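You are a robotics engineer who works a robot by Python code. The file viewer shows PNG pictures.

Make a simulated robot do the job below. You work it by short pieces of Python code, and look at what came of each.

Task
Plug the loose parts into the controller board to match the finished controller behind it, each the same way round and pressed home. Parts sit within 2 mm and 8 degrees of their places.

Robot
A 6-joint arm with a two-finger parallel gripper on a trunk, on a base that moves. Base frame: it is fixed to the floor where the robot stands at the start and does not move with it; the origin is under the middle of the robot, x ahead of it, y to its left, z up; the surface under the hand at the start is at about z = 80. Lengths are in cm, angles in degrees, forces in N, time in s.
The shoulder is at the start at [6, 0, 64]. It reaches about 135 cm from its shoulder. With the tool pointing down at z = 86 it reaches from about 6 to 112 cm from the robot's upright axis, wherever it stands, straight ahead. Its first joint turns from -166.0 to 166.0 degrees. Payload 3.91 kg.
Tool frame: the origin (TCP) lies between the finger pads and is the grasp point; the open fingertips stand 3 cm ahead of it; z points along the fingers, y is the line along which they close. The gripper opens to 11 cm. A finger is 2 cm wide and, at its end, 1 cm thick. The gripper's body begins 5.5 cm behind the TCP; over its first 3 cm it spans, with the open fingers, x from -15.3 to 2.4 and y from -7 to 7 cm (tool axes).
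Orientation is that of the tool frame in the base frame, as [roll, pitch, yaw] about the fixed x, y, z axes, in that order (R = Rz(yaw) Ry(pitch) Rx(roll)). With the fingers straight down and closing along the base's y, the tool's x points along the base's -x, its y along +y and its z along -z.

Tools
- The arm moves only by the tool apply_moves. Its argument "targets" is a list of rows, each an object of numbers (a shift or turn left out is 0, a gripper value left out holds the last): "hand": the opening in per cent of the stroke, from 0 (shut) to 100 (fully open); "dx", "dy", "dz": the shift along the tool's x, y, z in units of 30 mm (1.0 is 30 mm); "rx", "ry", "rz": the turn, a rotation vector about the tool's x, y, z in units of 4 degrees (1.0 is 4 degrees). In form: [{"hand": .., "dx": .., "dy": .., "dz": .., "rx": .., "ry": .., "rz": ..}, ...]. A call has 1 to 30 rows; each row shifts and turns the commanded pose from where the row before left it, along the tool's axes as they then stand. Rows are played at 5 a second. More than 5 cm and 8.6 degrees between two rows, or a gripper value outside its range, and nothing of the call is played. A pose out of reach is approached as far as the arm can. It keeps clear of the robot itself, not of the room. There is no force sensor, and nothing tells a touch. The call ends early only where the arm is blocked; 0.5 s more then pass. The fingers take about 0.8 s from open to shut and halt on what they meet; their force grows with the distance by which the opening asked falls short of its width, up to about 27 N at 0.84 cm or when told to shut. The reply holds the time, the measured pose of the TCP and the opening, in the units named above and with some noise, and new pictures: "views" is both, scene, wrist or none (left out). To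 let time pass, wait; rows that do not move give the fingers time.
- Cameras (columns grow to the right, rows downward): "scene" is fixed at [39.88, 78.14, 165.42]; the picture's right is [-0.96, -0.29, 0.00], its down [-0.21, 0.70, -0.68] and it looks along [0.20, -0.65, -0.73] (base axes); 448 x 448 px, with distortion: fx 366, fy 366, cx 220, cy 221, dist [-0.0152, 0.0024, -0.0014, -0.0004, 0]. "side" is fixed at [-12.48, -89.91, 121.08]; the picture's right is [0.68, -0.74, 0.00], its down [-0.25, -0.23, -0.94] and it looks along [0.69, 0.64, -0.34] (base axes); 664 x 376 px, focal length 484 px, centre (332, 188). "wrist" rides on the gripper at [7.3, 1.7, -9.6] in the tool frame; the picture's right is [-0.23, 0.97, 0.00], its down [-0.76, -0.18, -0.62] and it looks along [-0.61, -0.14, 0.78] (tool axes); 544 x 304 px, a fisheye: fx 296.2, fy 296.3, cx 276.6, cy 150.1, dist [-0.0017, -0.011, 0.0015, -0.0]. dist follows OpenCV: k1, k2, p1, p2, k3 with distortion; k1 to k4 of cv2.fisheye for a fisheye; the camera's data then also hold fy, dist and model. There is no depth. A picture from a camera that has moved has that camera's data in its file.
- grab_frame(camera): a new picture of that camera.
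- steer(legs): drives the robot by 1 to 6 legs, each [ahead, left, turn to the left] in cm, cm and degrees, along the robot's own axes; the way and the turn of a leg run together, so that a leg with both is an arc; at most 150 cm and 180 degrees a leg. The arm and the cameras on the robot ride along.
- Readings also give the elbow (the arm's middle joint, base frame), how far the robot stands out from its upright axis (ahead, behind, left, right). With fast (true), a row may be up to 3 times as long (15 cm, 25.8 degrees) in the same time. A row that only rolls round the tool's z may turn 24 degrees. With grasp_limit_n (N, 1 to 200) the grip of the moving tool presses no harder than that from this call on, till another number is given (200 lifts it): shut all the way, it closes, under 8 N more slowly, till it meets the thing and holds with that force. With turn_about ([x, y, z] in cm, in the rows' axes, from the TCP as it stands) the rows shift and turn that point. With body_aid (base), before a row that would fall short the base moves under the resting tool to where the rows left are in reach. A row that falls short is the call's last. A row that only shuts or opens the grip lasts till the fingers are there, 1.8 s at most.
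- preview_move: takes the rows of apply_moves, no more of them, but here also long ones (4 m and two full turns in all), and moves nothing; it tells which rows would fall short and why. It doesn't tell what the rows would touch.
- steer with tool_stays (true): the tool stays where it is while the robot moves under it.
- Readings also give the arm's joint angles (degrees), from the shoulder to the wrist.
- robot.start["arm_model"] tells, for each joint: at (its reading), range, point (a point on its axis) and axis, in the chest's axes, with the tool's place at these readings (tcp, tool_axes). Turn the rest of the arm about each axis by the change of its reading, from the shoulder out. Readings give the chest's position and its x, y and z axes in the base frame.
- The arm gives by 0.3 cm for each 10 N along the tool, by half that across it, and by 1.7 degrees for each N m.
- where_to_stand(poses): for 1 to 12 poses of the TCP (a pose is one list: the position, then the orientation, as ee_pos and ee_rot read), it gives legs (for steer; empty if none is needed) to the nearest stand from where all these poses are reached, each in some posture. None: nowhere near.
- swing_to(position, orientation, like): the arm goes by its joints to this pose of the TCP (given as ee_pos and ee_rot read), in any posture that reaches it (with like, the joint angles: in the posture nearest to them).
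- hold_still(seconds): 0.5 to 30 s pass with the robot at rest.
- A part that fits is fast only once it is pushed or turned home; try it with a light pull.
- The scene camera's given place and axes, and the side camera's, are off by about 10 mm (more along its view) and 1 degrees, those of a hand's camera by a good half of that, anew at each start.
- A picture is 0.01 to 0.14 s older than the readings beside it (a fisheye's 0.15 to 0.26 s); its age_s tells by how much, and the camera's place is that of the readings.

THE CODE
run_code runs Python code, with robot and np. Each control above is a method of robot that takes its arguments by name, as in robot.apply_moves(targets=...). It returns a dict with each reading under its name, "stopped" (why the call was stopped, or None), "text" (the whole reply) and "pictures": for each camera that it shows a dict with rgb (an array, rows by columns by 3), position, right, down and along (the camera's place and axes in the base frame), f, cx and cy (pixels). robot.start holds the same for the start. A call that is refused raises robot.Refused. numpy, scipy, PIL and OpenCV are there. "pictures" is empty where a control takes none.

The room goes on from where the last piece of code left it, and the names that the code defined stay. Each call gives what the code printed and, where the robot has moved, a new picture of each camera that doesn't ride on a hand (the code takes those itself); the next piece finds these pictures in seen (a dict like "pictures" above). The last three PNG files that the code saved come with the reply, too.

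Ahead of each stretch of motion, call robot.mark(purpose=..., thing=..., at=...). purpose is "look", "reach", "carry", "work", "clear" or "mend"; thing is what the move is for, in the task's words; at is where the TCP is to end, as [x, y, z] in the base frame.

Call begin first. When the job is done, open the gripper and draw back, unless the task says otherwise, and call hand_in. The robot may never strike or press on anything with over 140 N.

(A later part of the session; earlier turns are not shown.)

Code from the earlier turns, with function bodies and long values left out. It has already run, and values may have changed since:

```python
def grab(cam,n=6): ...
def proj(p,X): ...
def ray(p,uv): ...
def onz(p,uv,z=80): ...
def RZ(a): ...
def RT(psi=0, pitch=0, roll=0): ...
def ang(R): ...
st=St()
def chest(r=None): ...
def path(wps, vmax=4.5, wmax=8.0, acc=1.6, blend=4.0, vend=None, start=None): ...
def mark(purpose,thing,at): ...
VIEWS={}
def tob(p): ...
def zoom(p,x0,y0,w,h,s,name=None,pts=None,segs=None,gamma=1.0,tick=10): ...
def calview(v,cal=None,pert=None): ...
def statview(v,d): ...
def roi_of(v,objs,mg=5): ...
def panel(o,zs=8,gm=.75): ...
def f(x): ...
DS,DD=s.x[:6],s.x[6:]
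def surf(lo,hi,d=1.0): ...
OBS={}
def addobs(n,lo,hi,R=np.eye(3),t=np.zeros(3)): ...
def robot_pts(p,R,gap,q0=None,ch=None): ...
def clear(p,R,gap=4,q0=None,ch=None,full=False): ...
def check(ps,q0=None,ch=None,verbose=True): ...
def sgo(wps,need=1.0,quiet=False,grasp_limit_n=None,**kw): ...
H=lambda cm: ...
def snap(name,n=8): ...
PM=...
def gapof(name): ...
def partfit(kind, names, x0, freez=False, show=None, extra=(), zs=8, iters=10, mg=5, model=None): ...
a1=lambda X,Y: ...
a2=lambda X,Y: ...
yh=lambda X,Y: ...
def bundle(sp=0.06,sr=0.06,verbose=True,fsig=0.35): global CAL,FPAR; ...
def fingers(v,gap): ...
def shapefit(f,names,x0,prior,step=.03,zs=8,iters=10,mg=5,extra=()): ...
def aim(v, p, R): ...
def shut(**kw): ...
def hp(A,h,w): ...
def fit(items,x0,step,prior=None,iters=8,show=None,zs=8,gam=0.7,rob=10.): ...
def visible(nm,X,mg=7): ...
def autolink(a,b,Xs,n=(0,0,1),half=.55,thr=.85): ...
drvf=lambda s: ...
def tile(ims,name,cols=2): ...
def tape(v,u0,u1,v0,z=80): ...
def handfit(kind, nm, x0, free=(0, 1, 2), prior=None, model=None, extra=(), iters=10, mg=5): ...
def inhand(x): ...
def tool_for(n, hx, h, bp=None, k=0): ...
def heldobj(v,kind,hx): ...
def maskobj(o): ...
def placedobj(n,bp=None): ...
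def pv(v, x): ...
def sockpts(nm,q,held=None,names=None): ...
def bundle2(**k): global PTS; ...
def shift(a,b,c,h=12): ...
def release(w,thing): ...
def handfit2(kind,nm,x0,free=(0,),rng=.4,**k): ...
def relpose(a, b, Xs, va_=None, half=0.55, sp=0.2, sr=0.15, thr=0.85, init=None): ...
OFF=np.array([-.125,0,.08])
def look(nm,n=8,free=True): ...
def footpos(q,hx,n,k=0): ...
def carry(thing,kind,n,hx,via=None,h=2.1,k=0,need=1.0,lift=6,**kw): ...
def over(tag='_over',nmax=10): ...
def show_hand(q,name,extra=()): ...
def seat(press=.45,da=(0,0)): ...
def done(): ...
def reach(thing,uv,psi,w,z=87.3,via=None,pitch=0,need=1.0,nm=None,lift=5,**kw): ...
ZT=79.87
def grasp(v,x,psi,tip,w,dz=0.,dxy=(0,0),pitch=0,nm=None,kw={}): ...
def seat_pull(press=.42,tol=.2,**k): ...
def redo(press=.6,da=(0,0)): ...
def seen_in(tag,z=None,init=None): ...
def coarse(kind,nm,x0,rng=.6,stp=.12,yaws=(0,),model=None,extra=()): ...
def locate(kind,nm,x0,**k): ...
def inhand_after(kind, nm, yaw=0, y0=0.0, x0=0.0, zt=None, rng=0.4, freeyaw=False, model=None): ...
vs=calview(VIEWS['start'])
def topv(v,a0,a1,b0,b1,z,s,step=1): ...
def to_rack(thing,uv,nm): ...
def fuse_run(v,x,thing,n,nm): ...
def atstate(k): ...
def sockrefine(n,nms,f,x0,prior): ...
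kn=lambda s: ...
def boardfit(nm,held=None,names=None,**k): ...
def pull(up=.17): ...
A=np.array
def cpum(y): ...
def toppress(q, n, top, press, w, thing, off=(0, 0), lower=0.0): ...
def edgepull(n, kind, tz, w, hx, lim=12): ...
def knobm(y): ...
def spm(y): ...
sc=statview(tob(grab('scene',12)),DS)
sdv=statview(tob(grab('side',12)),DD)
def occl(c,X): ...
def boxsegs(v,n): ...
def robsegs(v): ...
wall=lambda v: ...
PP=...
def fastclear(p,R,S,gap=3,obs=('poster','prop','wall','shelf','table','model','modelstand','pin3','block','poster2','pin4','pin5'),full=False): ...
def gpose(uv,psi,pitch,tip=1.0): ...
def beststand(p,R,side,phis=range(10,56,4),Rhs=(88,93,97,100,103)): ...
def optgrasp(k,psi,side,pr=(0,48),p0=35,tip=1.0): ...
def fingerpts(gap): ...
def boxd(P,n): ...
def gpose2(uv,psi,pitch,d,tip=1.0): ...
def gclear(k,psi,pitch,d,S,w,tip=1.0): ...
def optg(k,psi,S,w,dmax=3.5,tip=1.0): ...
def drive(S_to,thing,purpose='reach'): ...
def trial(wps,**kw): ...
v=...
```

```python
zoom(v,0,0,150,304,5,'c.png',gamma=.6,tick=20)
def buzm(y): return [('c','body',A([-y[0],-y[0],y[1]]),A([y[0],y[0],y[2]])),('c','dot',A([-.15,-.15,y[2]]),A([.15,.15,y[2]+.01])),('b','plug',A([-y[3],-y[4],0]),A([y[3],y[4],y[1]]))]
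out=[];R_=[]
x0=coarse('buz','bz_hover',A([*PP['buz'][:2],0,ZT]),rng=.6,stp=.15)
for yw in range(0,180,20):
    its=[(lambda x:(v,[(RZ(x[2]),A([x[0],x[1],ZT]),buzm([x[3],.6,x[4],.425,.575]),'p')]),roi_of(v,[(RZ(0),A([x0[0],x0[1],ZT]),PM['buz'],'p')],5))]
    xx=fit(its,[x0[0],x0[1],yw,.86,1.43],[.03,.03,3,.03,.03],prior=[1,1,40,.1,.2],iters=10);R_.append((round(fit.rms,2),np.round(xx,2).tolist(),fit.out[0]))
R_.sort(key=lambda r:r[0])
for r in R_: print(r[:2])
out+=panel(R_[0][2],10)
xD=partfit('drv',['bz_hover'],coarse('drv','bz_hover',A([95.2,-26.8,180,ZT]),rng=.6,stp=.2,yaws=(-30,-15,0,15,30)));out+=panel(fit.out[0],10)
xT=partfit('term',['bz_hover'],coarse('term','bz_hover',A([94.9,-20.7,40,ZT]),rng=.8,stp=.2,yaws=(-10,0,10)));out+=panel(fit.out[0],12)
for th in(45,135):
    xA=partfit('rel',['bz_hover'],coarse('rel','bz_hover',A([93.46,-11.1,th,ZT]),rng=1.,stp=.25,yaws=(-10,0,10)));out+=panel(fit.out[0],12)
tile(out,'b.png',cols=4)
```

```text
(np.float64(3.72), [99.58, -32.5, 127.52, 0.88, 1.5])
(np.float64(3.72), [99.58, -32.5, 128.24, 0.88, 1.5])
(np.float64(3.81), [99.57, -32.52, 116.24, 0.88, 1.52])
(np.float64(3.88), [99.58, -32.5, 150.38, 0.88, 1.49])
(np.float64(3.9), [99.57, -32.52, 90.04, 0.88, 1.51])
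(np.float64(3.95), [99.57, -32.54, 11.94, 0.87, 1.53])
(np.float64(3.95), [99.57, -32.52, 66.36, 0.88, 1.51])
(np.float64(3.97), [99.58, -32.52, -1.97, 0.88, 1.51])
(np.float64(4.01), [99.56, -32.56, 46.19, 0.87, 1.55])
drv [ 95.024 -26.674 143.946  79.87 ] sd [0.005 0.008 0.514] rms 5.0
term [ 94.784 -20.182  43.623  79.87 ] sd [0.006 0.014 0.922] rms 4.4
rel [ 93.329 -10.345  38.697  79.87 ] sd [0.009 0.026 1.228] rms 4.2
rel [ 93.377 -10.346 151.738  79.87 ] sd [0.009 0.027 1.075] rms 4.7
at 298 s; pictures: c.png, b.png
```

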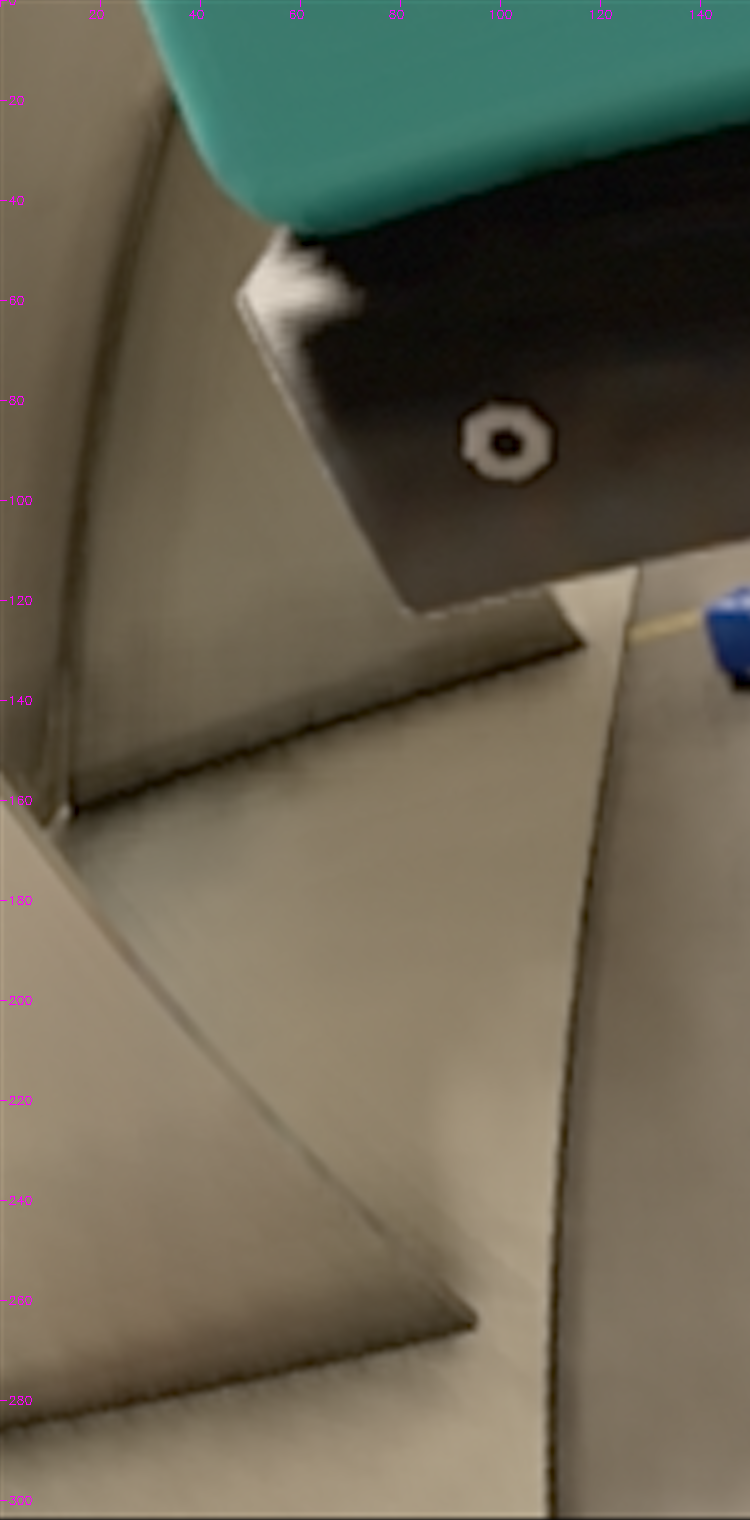

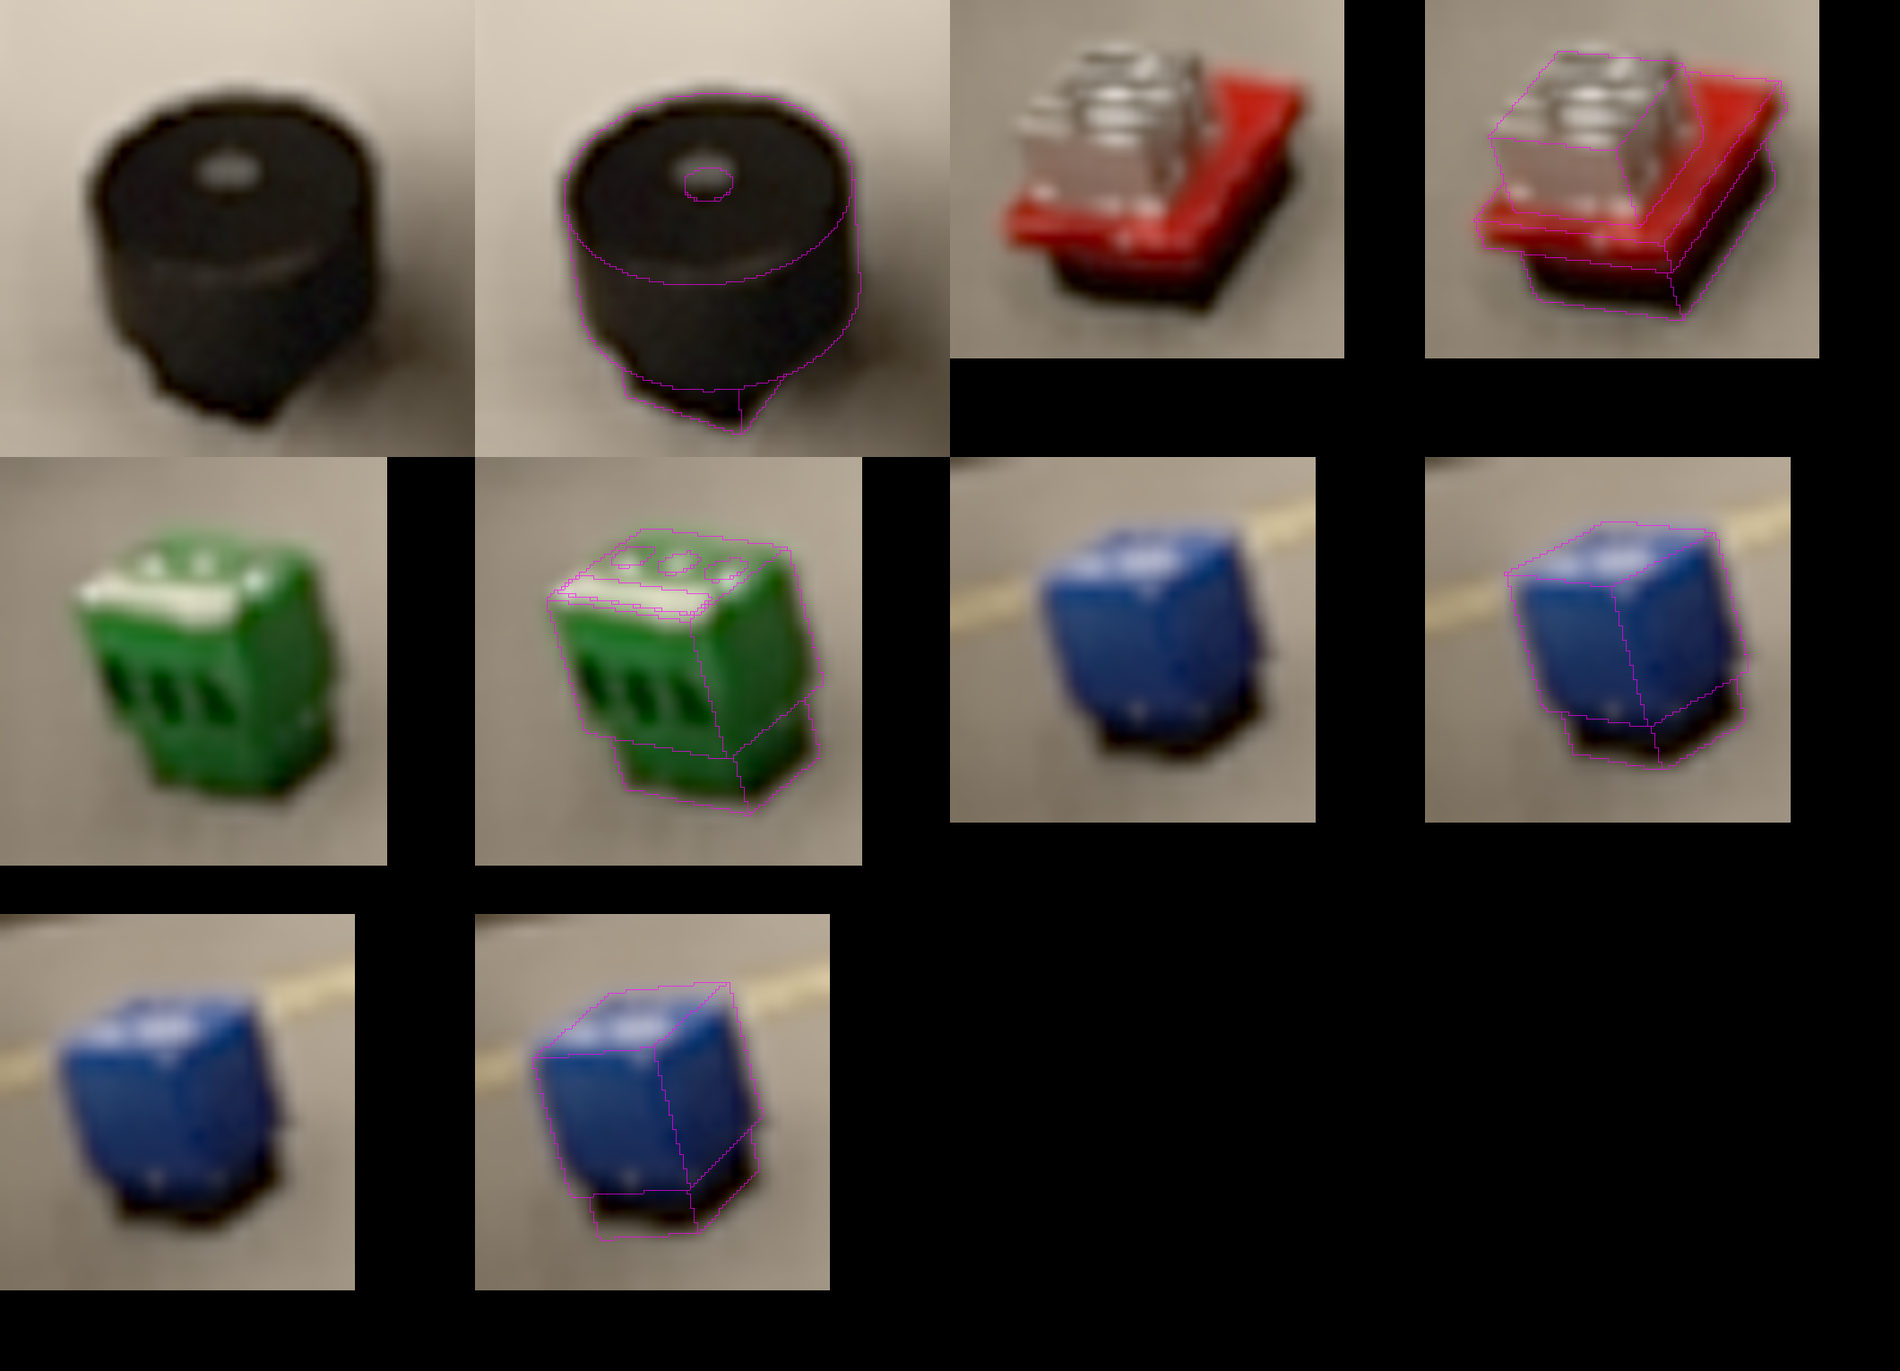

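```python
c1=onz(v,A([[95.3,264.7],[116.5,128.5],[0,285.5],[14,162]]),80.05);print(c1)
def onv(v,px,vv):
    d=ray(v,A(px,float));return v['position']+d*((vv-v['position'][1])/d[:,1])[:,None]
e=onv(v,[[50,218],[20,181],[0,153.5]],c1[0,1]);print(e,np.degrees(np.arctan2(e[:,2]-80.05,e[:,0]-c1[0,0])))
print(onv(sdv,[[477.5,210],[475.5,194]],-30.4));print(OBS['prop'][0],OBS['poster'][0])
PM['buz']=buzm([.88,.6,1.52,.425,.575]);xB=A([99.58,-32.5,128,ZT])
```

```text
[[ 88.318 -29.879  80.05 ]
 [ 87.944  -3.579  80.05 ]
 [ 79.763 -29.987  80.05 ]
 [ 70.251  -3.926  80.05 ]]
[[ 87.197 -29.879  84.134]
 [ 86.486 -29.879  86.784]
 [ 85.971 -29.879  88.584]] [105.339 105.22  105.373]
[[ 88.248 -30.4    80.585]
 [ 86.966 -30.4    84.554]]
[[-0.438 -0.    -0.899]
 [ 0.     1.    -0.   ]
 [ 0.899  0.    -0.438]] [[ 0.495 -0.    -0.869]
 [ 0.     1.    -0.   ]
 [ 0.869  0.     0.495]]
at 298 s; pictures: none, as the robot has not moved
```

```python
OBS.pop('prop')
a_=np.radians(105.3);Rr=A([[np.cos(a_),0,-np.sin(a_)],[0,1,0],[np.sin(a_),0,np.cos(a_)]])
addobs('prop',(0,-30.5,0),(22.2,-29.8,7),Rr,(88.4,0,80));addobs('prop2',(0,-4.9,0),(22.2,-3.6,7),Rr,(88.4,0,80))
v=grasp(v,xB,80,.8,2.7,pitch=24,nm='bz_grip')
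hx=inhand_after('buz','bz_grip',yaw=128-80,rng=.4,freeyaw=True)
zoom(v,0,0,544,304,3.4,'a.png',segs=boxsegs(v,'poster')+boxsegs(v,'prop')+boxsegs(v,'prop2'),gamma=.7,tick=50);
```

```text
t299.9 n1 cmd [ 99.486 -33.718  83.334] [79.908 23.898  0.258] err [-0.152  0.034  0.076] [-0.078  0.115  0.211] gap 1.66
in hand [-0.311  0.    34.989  3.684 23.898] slide [ -0.008 -13.011] tips over foot 0.75 rms 4.0 gap 1.66
at 300 s; pictures: scene, side, c.png, a.png
```

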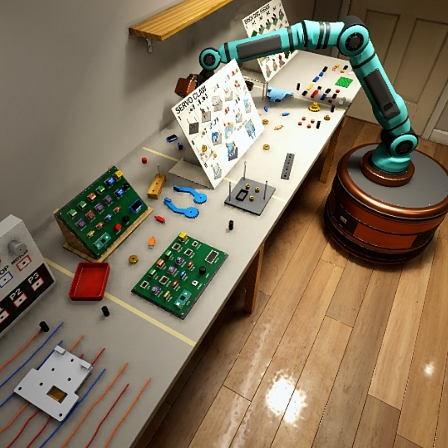

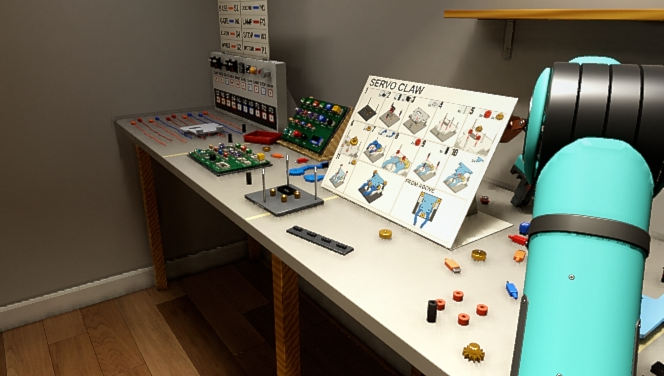

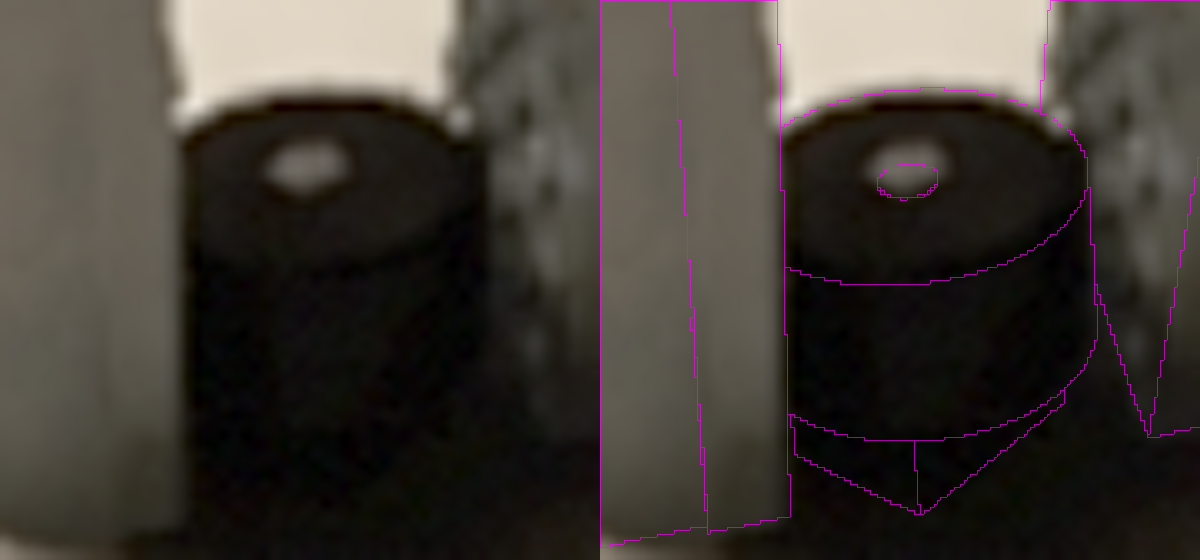

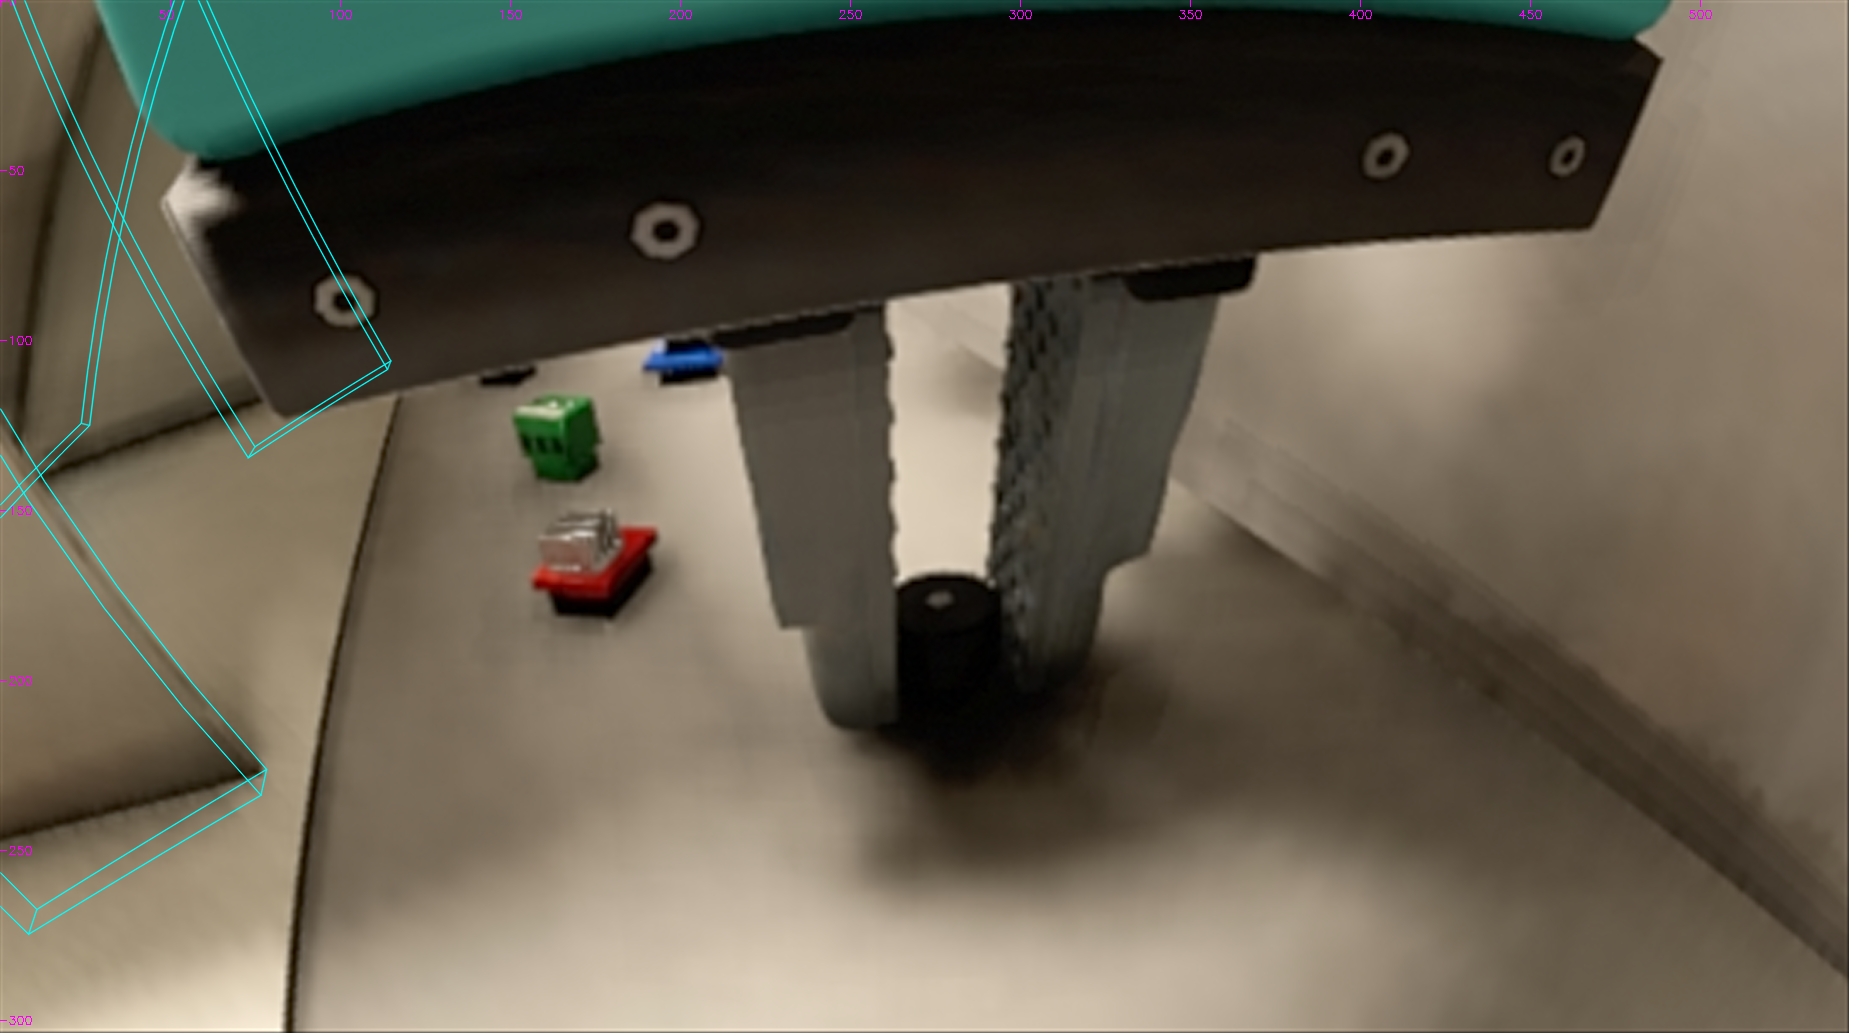

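```python
print(st.p,ang(st.R),st.hand,st.last['time_s'],st.last['finger_gap'])
def placepose(hx,uv,psi,h=0.):
    Rh,th=inhand(hx);R=RZ(psi)@Rh.T@np.eye(3);R=RZ(psi+hx[2])@Rh.T
    return A([uv[0],uv[1],ZT+h])-R@th-OFF,R
hB=hx.copy();hB[2]=48
p,R=placepose(hB,(59.5,-21),88);print(p,ang(R))
mark('carry','buzzer',p)
wps=[(st.p+[0,-.5,4],None),((98,-42,90.5),RT(80,24)),((94,-52,92.5),RT(80,24)),((79,-57.5,95),RT(84,24)),((62,-48,92),R),(p+[0,-2,5],R),(p+[0,0,2],R)]
sgo(wps,need=2,blend=5,vend=.8)
v=look('bz_air')
tile([zoom(v,245,160,70,65,14,gamma=.55)],'c.png')
```

```text
[ 99.486 -33.718  83.334] [79.908 23.898  0.258] 0.0 300.4 1.66
[ 59.583 -22.207  83.285] [88.    23.898  0.   ]
rows 24 nearest [(2.8, 'rail', 'wall', 0), (3.1, 'teal', 'wall', 0), (4.0, 'brown', 'poster', 7)] joint margin 35 ik 0.00
t305.6 n24 cmd [ 59.583 -22.207  85.285] [88.    23.898  0.   ] err [-0.109  0.109  0.315] [ 0.109  0.179 -0.019] gap 0.03
at 306 s; pictures: scene, side, c.png
```

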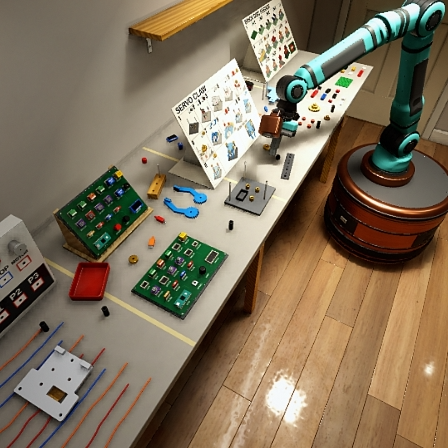

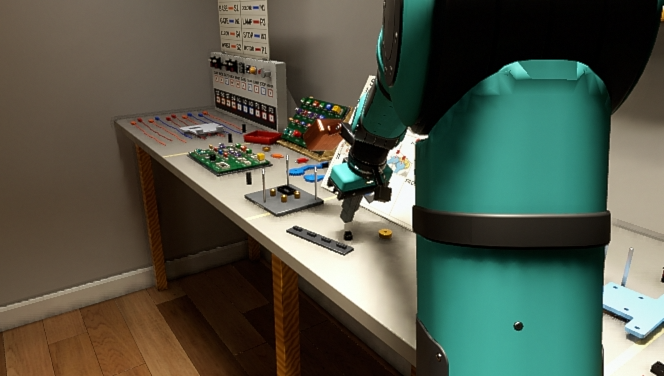

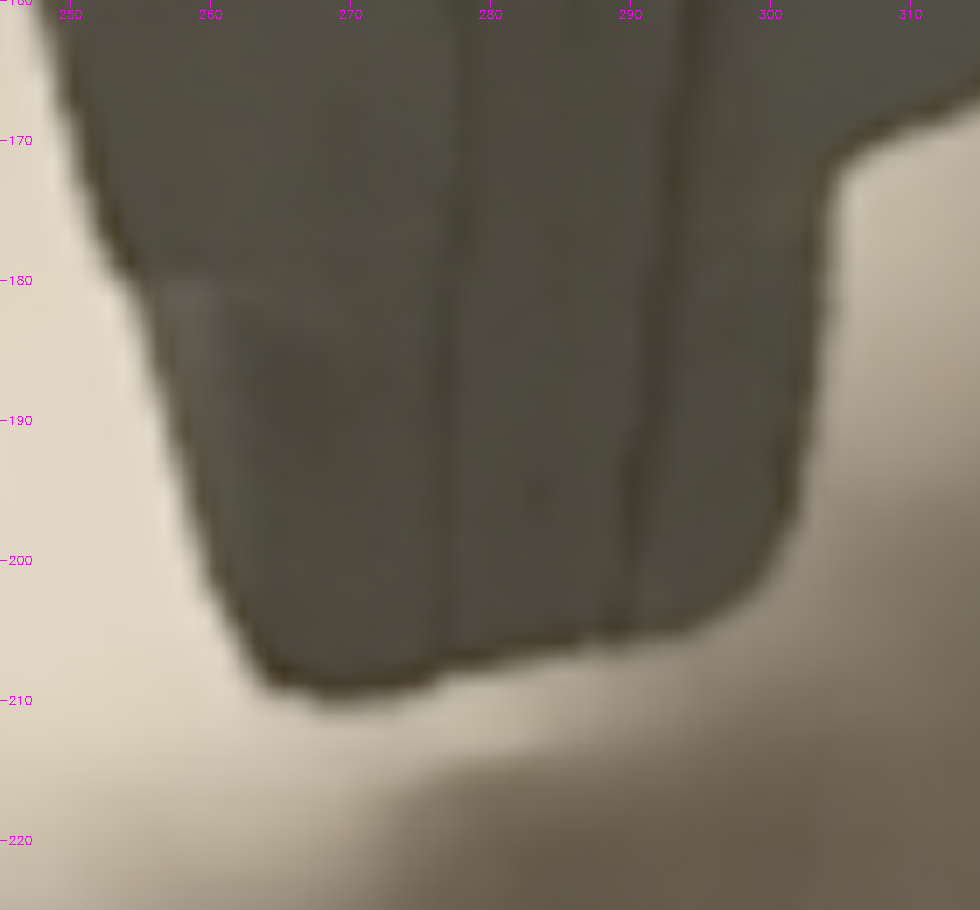

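```python
zoom(v,0,0,544,304,3.4,'a.png',gamma=.7,tick=50)
sd2=statview(tob(grab('side',10)),DD);sc2=statview(tob(grab('scene',10)),DS)
tile([zoom(sd2,325,205,60,45,15,gamma=.7),zoom(sc2,255,135,50,45,15,gamma=.7)],'b.png')
print(onz(sd2,A([[348,238]]),80),onz(sc2,A([[277,158]]),80.5))
c=onz(sd2,A([[348,238]]),80)[0];u=proj(v,c+[0,0,.7])[0];print(u)
tile([zoom(v,int(u[0])-45,min(int(u[1])-40,224),90,80,11,gamma=.5)],'c.png')
```

```text
[[ 57.822 -24.293  80.   ]] [[ 57.898 -22.776  80.5  ]]
[266.331 273.399]
at 306 s; pictures: a.png, b.png, c.png
```

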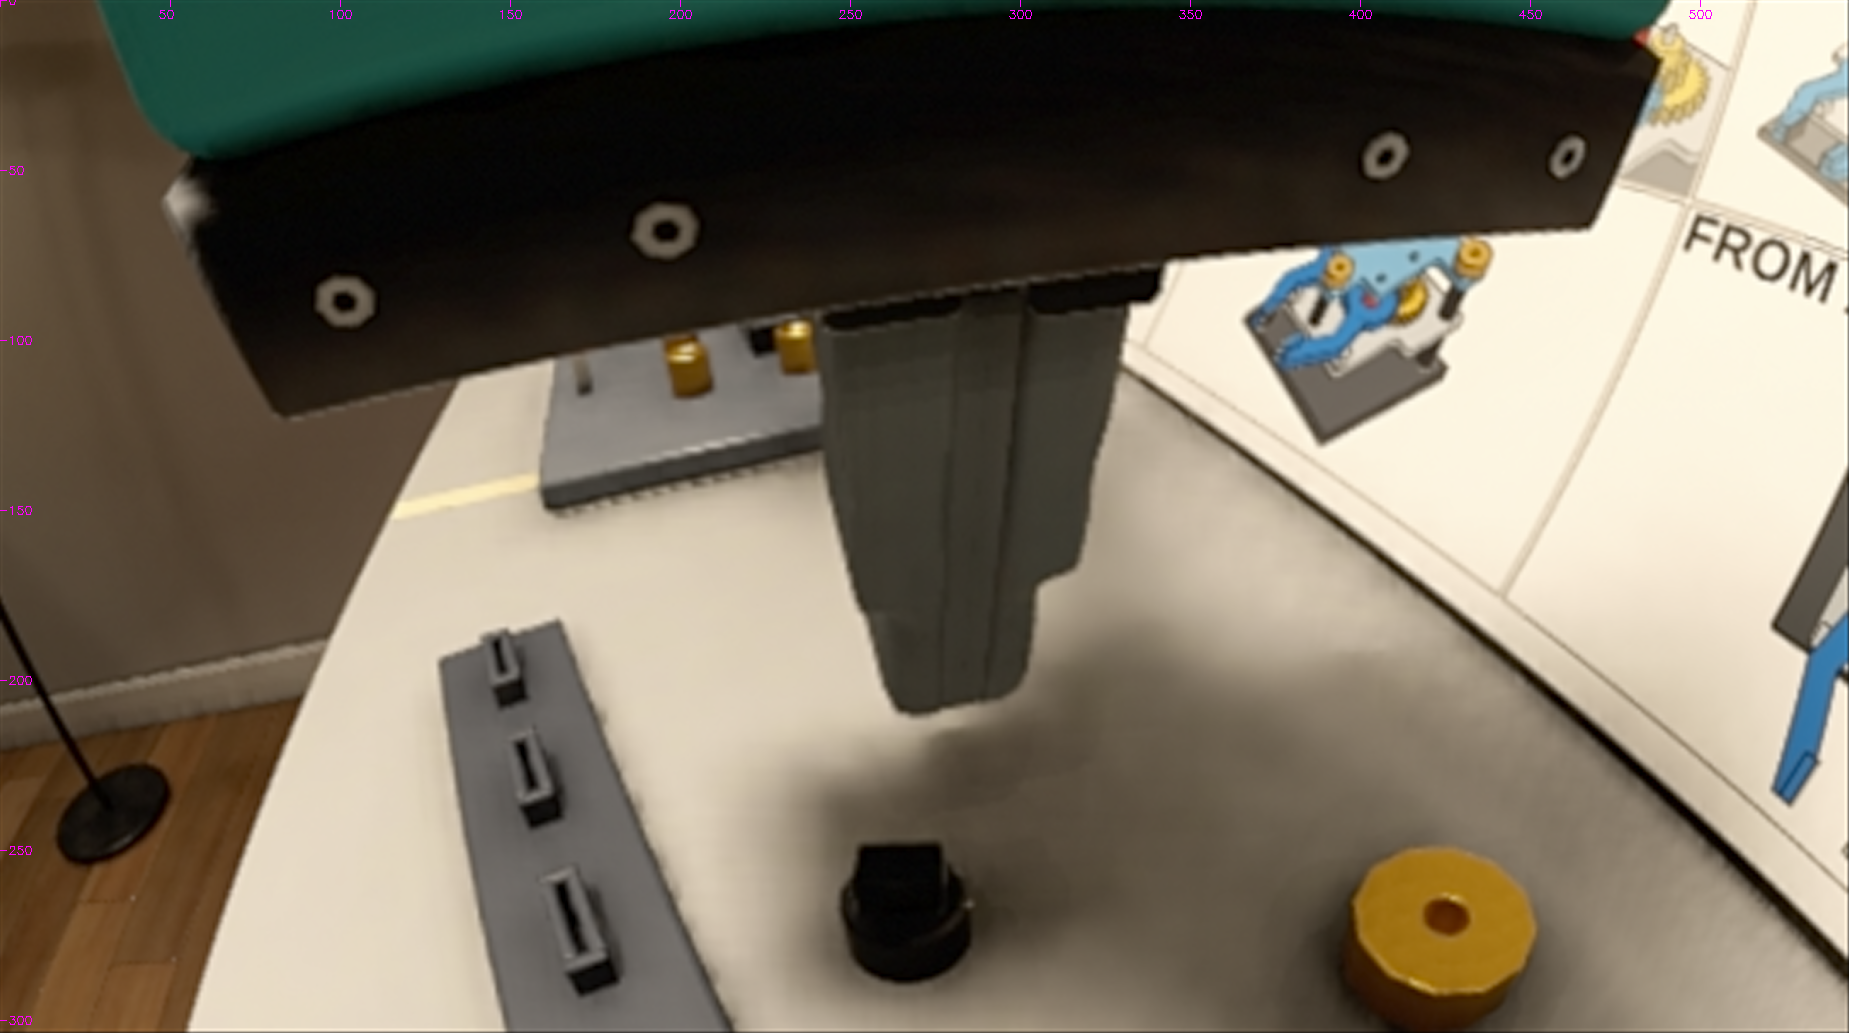

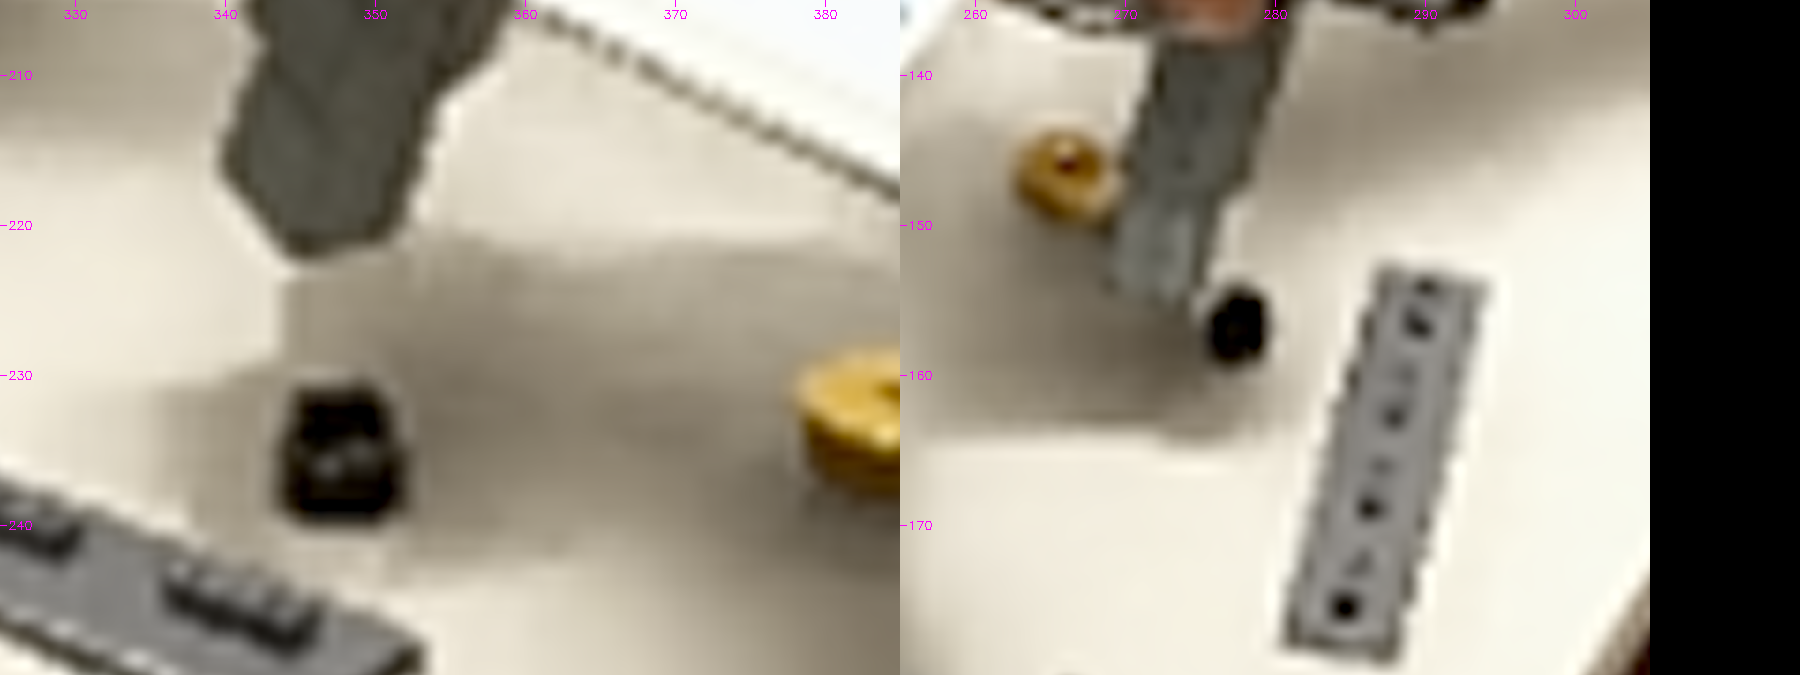

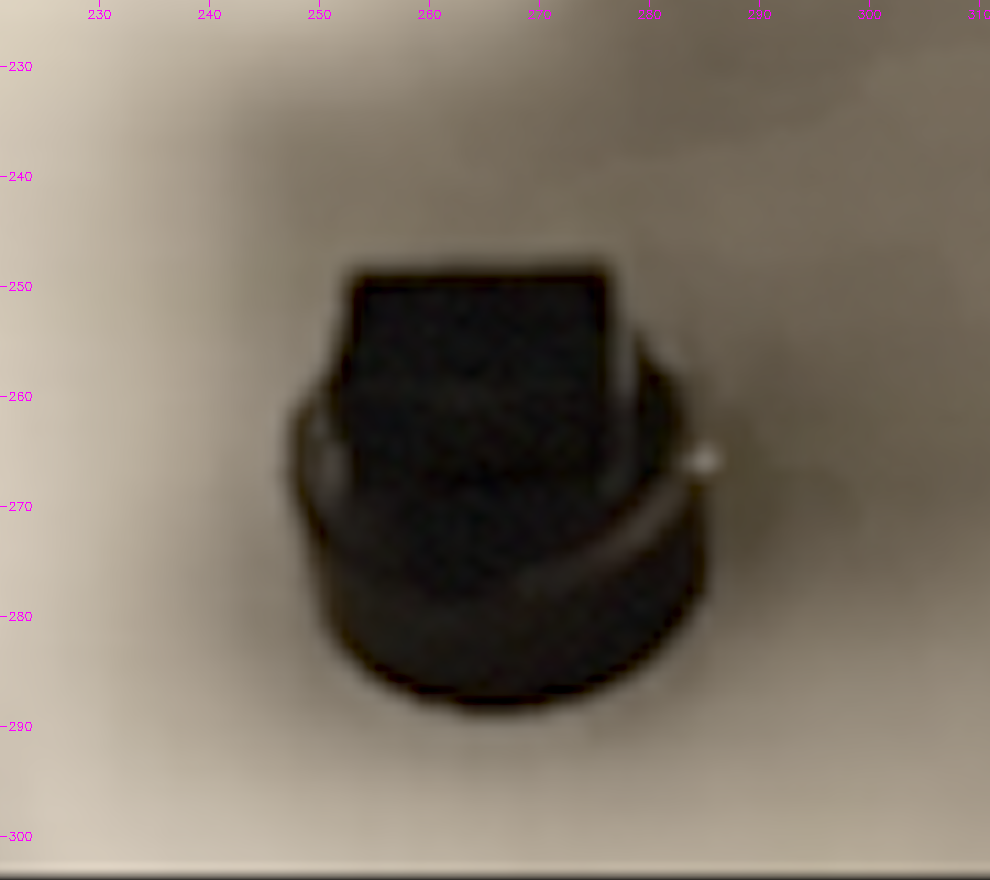

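```python
def buzflip(y): return [('c','body',A([-.88,-.88,0]),A([.88,.88,y[0]])),('b','plug',A([-y[2],-y[3],y[0]]),A([y[2],y[3],y[1]]))]
c=onz(v,A([[266,274]]),ZT+.5)[0]
for th in(75,165):
    y,P_=shapefit(buzflip,['bz_air'],[c[0],c[1],th,.9,1.5,.425,.575],[.1,.1,.05,.05],zs=10)
    if th==75: yU=y;PU=P_
tile(PU+P_,'b.png',cols=4)
addobs('buzU',(yU[0]-.9,yU[1]-.9,80),(yU[0]+.9,yU[1]+.9,81.5))
PP['drvR']=(95.02,-26.67,1.7);PP['term3']=(94.8,-20.3,1.9)
OB=('poster','prop','prop2','wall','shelf','table','model','modelstand','pin3','block','poster2','pin4','pin5')
def gclear(k,psi,pitch,d,S,w,tip=1.0):
    p,R=gpose2(PP[k],psi,pitch,d,tip);c=fastclear(p,R,S,obs=OB,full=True)
    if not c: return [fastclear(p,R,S)]
    P=fingerpts(2*d+w+1.2)@R.T+p
    return sorted(c+[(round(boxd(P,n)+.7,2),'finger+.7',n) for n in('prop','prop2')])
S=chest()[0];print(S)
for k,psi,w,tip in(('drvR',144,2.07,.2),('drvR',138,2.07,.2),('drvR',132,2.07,.2),('term3',133.6,1.3,.5),('term3',128,1.3,.5),('term3',123,1.3,.5)): print(k,psi,*optg(k,psi,S,w,dmax=4,tip=tip))
```

```text
[ 57.928 -23.719  72.112   0.805   1.486   0.412   0.57 ] sd [0.004 0.005 0.836 0.017 0.026 0.026 0.008] rms 3.3
[ 57.925 -23.717 163.614   0.803   1.396   0.575   0.507] sd [0.004 0.005 0.802 0.017 0.029 0.007 0.028] rms 3.3
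[ 19.894 -88.16   63.94 ]
drvR 144 27 4.0 [(2.0, 'brown', 'prop'), (2.0, 'wrist', 'wall'), (2.13, 'fore', 'poster')]
drvR 138 30 4.0 [(2.3, 'wrist', 'wall'), (2.63, 'brown', 'prop'), (3.03, 'fore', 'poster')]
drvR 132 30 4.0 [(2.67, 'finger+.7', 'prop'), (2.93, 'fore', 'poster'), (3.05, 'brown', 'prop')]
term3 133.6 39 4.0 [(1.34, 'wrist', 'wall'), (1.36, 'fore', 'poster'), (1.43, 'finger+.7', 'prop')]
term3 128 42 3.5 [(1.84, 'wrist', 'wall'), (2.03, 'fore', 'poster'), (2.29, 'finger+.7', 'prop')]
term3 123 45 3.0 [(2.36, 'wrist', 'wall'), (2.67, 'fore', 'poster'), (2.73, 'cam', 'table')]
at 306 s; pictures: b.png
```

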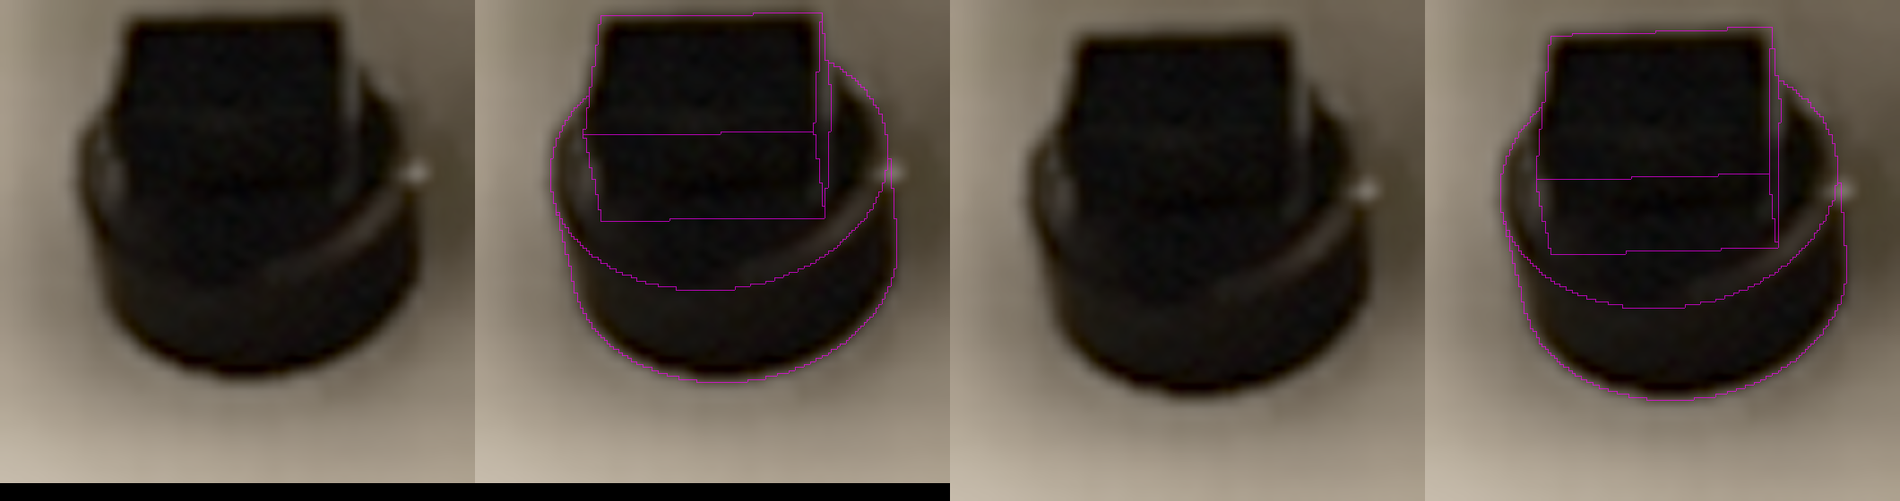

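```python
def lowgrip(x,psi,pitch,d,low,fwd):
    # leaning grip: lowest finger corner 'low' over the table, tip centre 'fwd' past the part, TCP d to the robot's side
    p,R=gpose2(x[:2],psi,pitch,d,low);return p+fwd*(RZ(psi)@[1,0,0]),R
for psi,pitch,d in((135,30,2.5),(135,32,2.5),(135,31,3),(138,31,3),(132,32,2.5)):
    p,R=lowgrip(xD,psi,pitch,d,.25,.5);g=2*d+2.07+1.2
    print(psi,pitch,d,clear(p,R,g)[0],'| hover',clear(p+[0,-2,2.3],R,g)[0][:2],'| up',clear(p+[0,0,1.7],R,g)[0][:2])
p,R=lowgrip(xD,135,31,2.7,.25,.5);g=8.7
wD=[(st.p+[0,-3,6],None),((64,-46,94),RT(92,24),H(4)),((80,-57,95),RT(98,26)),((93,-50,92),RT(108,29),H(g)),(p+[1.5,-9,4.5]-OFF,RT(126,31)),(p+[0,-2,2.3]-OFF,R)]
trial(wD,blend=5,vend=.8)
```

```text
135 30 2.5 [(0.4, 'finger', 'base_plate'), (0.8, 'finger', 'prop'), (2.1, 'wrist', 'wall')] | hover [(2.1, 'wrist', 'wall'), (2.4, 'finger', 'base_plate')] | up [(1.2, 'finger', 'prop'), (1.8, 'finger', 'base_plate')]
135 32 2.5 [(0.4, 'finger', 'base_plate'), (0.8, 'finger', 'prop'), (1.7, 'wrist', 'wall')] | hover [(1.7, 'wrist', 'wall'), (2.4, 'finger', 'base_plate')] | up [(1.2, 'finger', 'prop'), (1.6, 'wrist', 'wall')]
135 31 3 [(0.0, 'finger', 'base_plate'), (0.8, 'finger', 'prop'), (2.3, 'wrist', 'wall')] | hover [(2.3, 'finger', 'base_plate'), (2.3, 'wrist', 'wall')] | up [(1.2, 'finger', 'prop'), (1.7, 'finger', 'base_plate')]
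138 31 3 [(0.1, 'finger', 'base_plate'), (1.2, 'finger', 'prop'), (1.7, 'wrist', 'wall')] | hover [(1.7, 'wrist', 'wall'), (2.3, 'finger', 'base_plate')] | up [(1.6, 'finger', 'prop'), (1.7, 'finger', 'base_plate')]
132 32 2.5 [(0.2, 'finger', 'base_plate'), (0.5, 'finger', 'prop'), (2.2, 'wrist', 'wall')] | hover [(2.2, 'wrist', 'wall'), (2.3, 'finger', 'base_plate')] | up [(0.9, 'finger', 'prop'), (1.7, 'finger', 'base_plate')]
rows 23 nearest [(1.7, 'finger', 'buzU', 0), (1.9, 'wrist', 'wall', 19), (2.1, 'brown', 'poster', 15)] joint margin 26 ik 0.00
at 306 s; pictures: none, as the robot has not moved
```

```python
p,R=lowgrip(xD,133,30,2.0,.25,.5);g=7.1
print(clear(p,R,g,full=True)[0][:5])
mark('reach','red driver',p)
wD=[(st.p+[0,-3,6],None),((64,-46,94),RT(92,24),H(4)),((80,-57,95),RT(98,26)),((93,-50.5,92),RT(107,28),H(g)),(p+[1.3,-9,4.5]-OFF,RT(124,30)),(p+[0,-2,2.3]-OFF,R)]
sgo(wD,need=1.6,blend=5,vend=.7)
v=look('dr_hover');print(st.last['text'][:300])
x=locate('drv','dr_hover',xD,rng=.48)
zoom(v,0,0,544,304,3.4,'a.png',segs=boxsegs(v,'poster')+boxsegs(v,'prop')+boxsegs(v,'prop2'),gamma=.7,tick=50);
```

```text
[(0.7, 'finger', 'base_plate'), (1.2, 'finger', 'prop'), (2.1, 'wrist', 'wall'), (2.2, 'fore', 'poster'), (3.9, 'upper2', 'table')]
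rows 23 nearest [(1.7, 'finger', 'buzU', 0), (2.0, 'wrist', 'wall', 19), (2.3, 'brown', 'poster', 14)] joint margin 27 ik 0.00
t311.2 n23 cmd [ 94.368 -30.769  85.438] [133.  30.   0.] err [-0.011  0.056  0.202] [0.175 0.399 0.001] gap 7.1
time_s: 311.7
ee_pos: [85.91, -49.63, 85.63]
ee_rot: [179.8, 30.4, -59.1]
finger_gap: 7.1
joint angles: [-19.3, 38.3, 0.0, 60.5, 29.7, 88.0, -104.3]
elbow: [39.08, -77.03, 107.32]
robot x, y, heading: [-5.22, -90.71, 0.3]
stands out: [102.1, 30.4, 50.6, 30.5]
chest position: [1.34, -90.38, 63.92]
ch
drv [ 94.892 -26.698 144.689  79.87 ] sd [0.006 0.008 0.534] rms 4.6
at 312 s; pictures: scene, side, b.png, a.png
```

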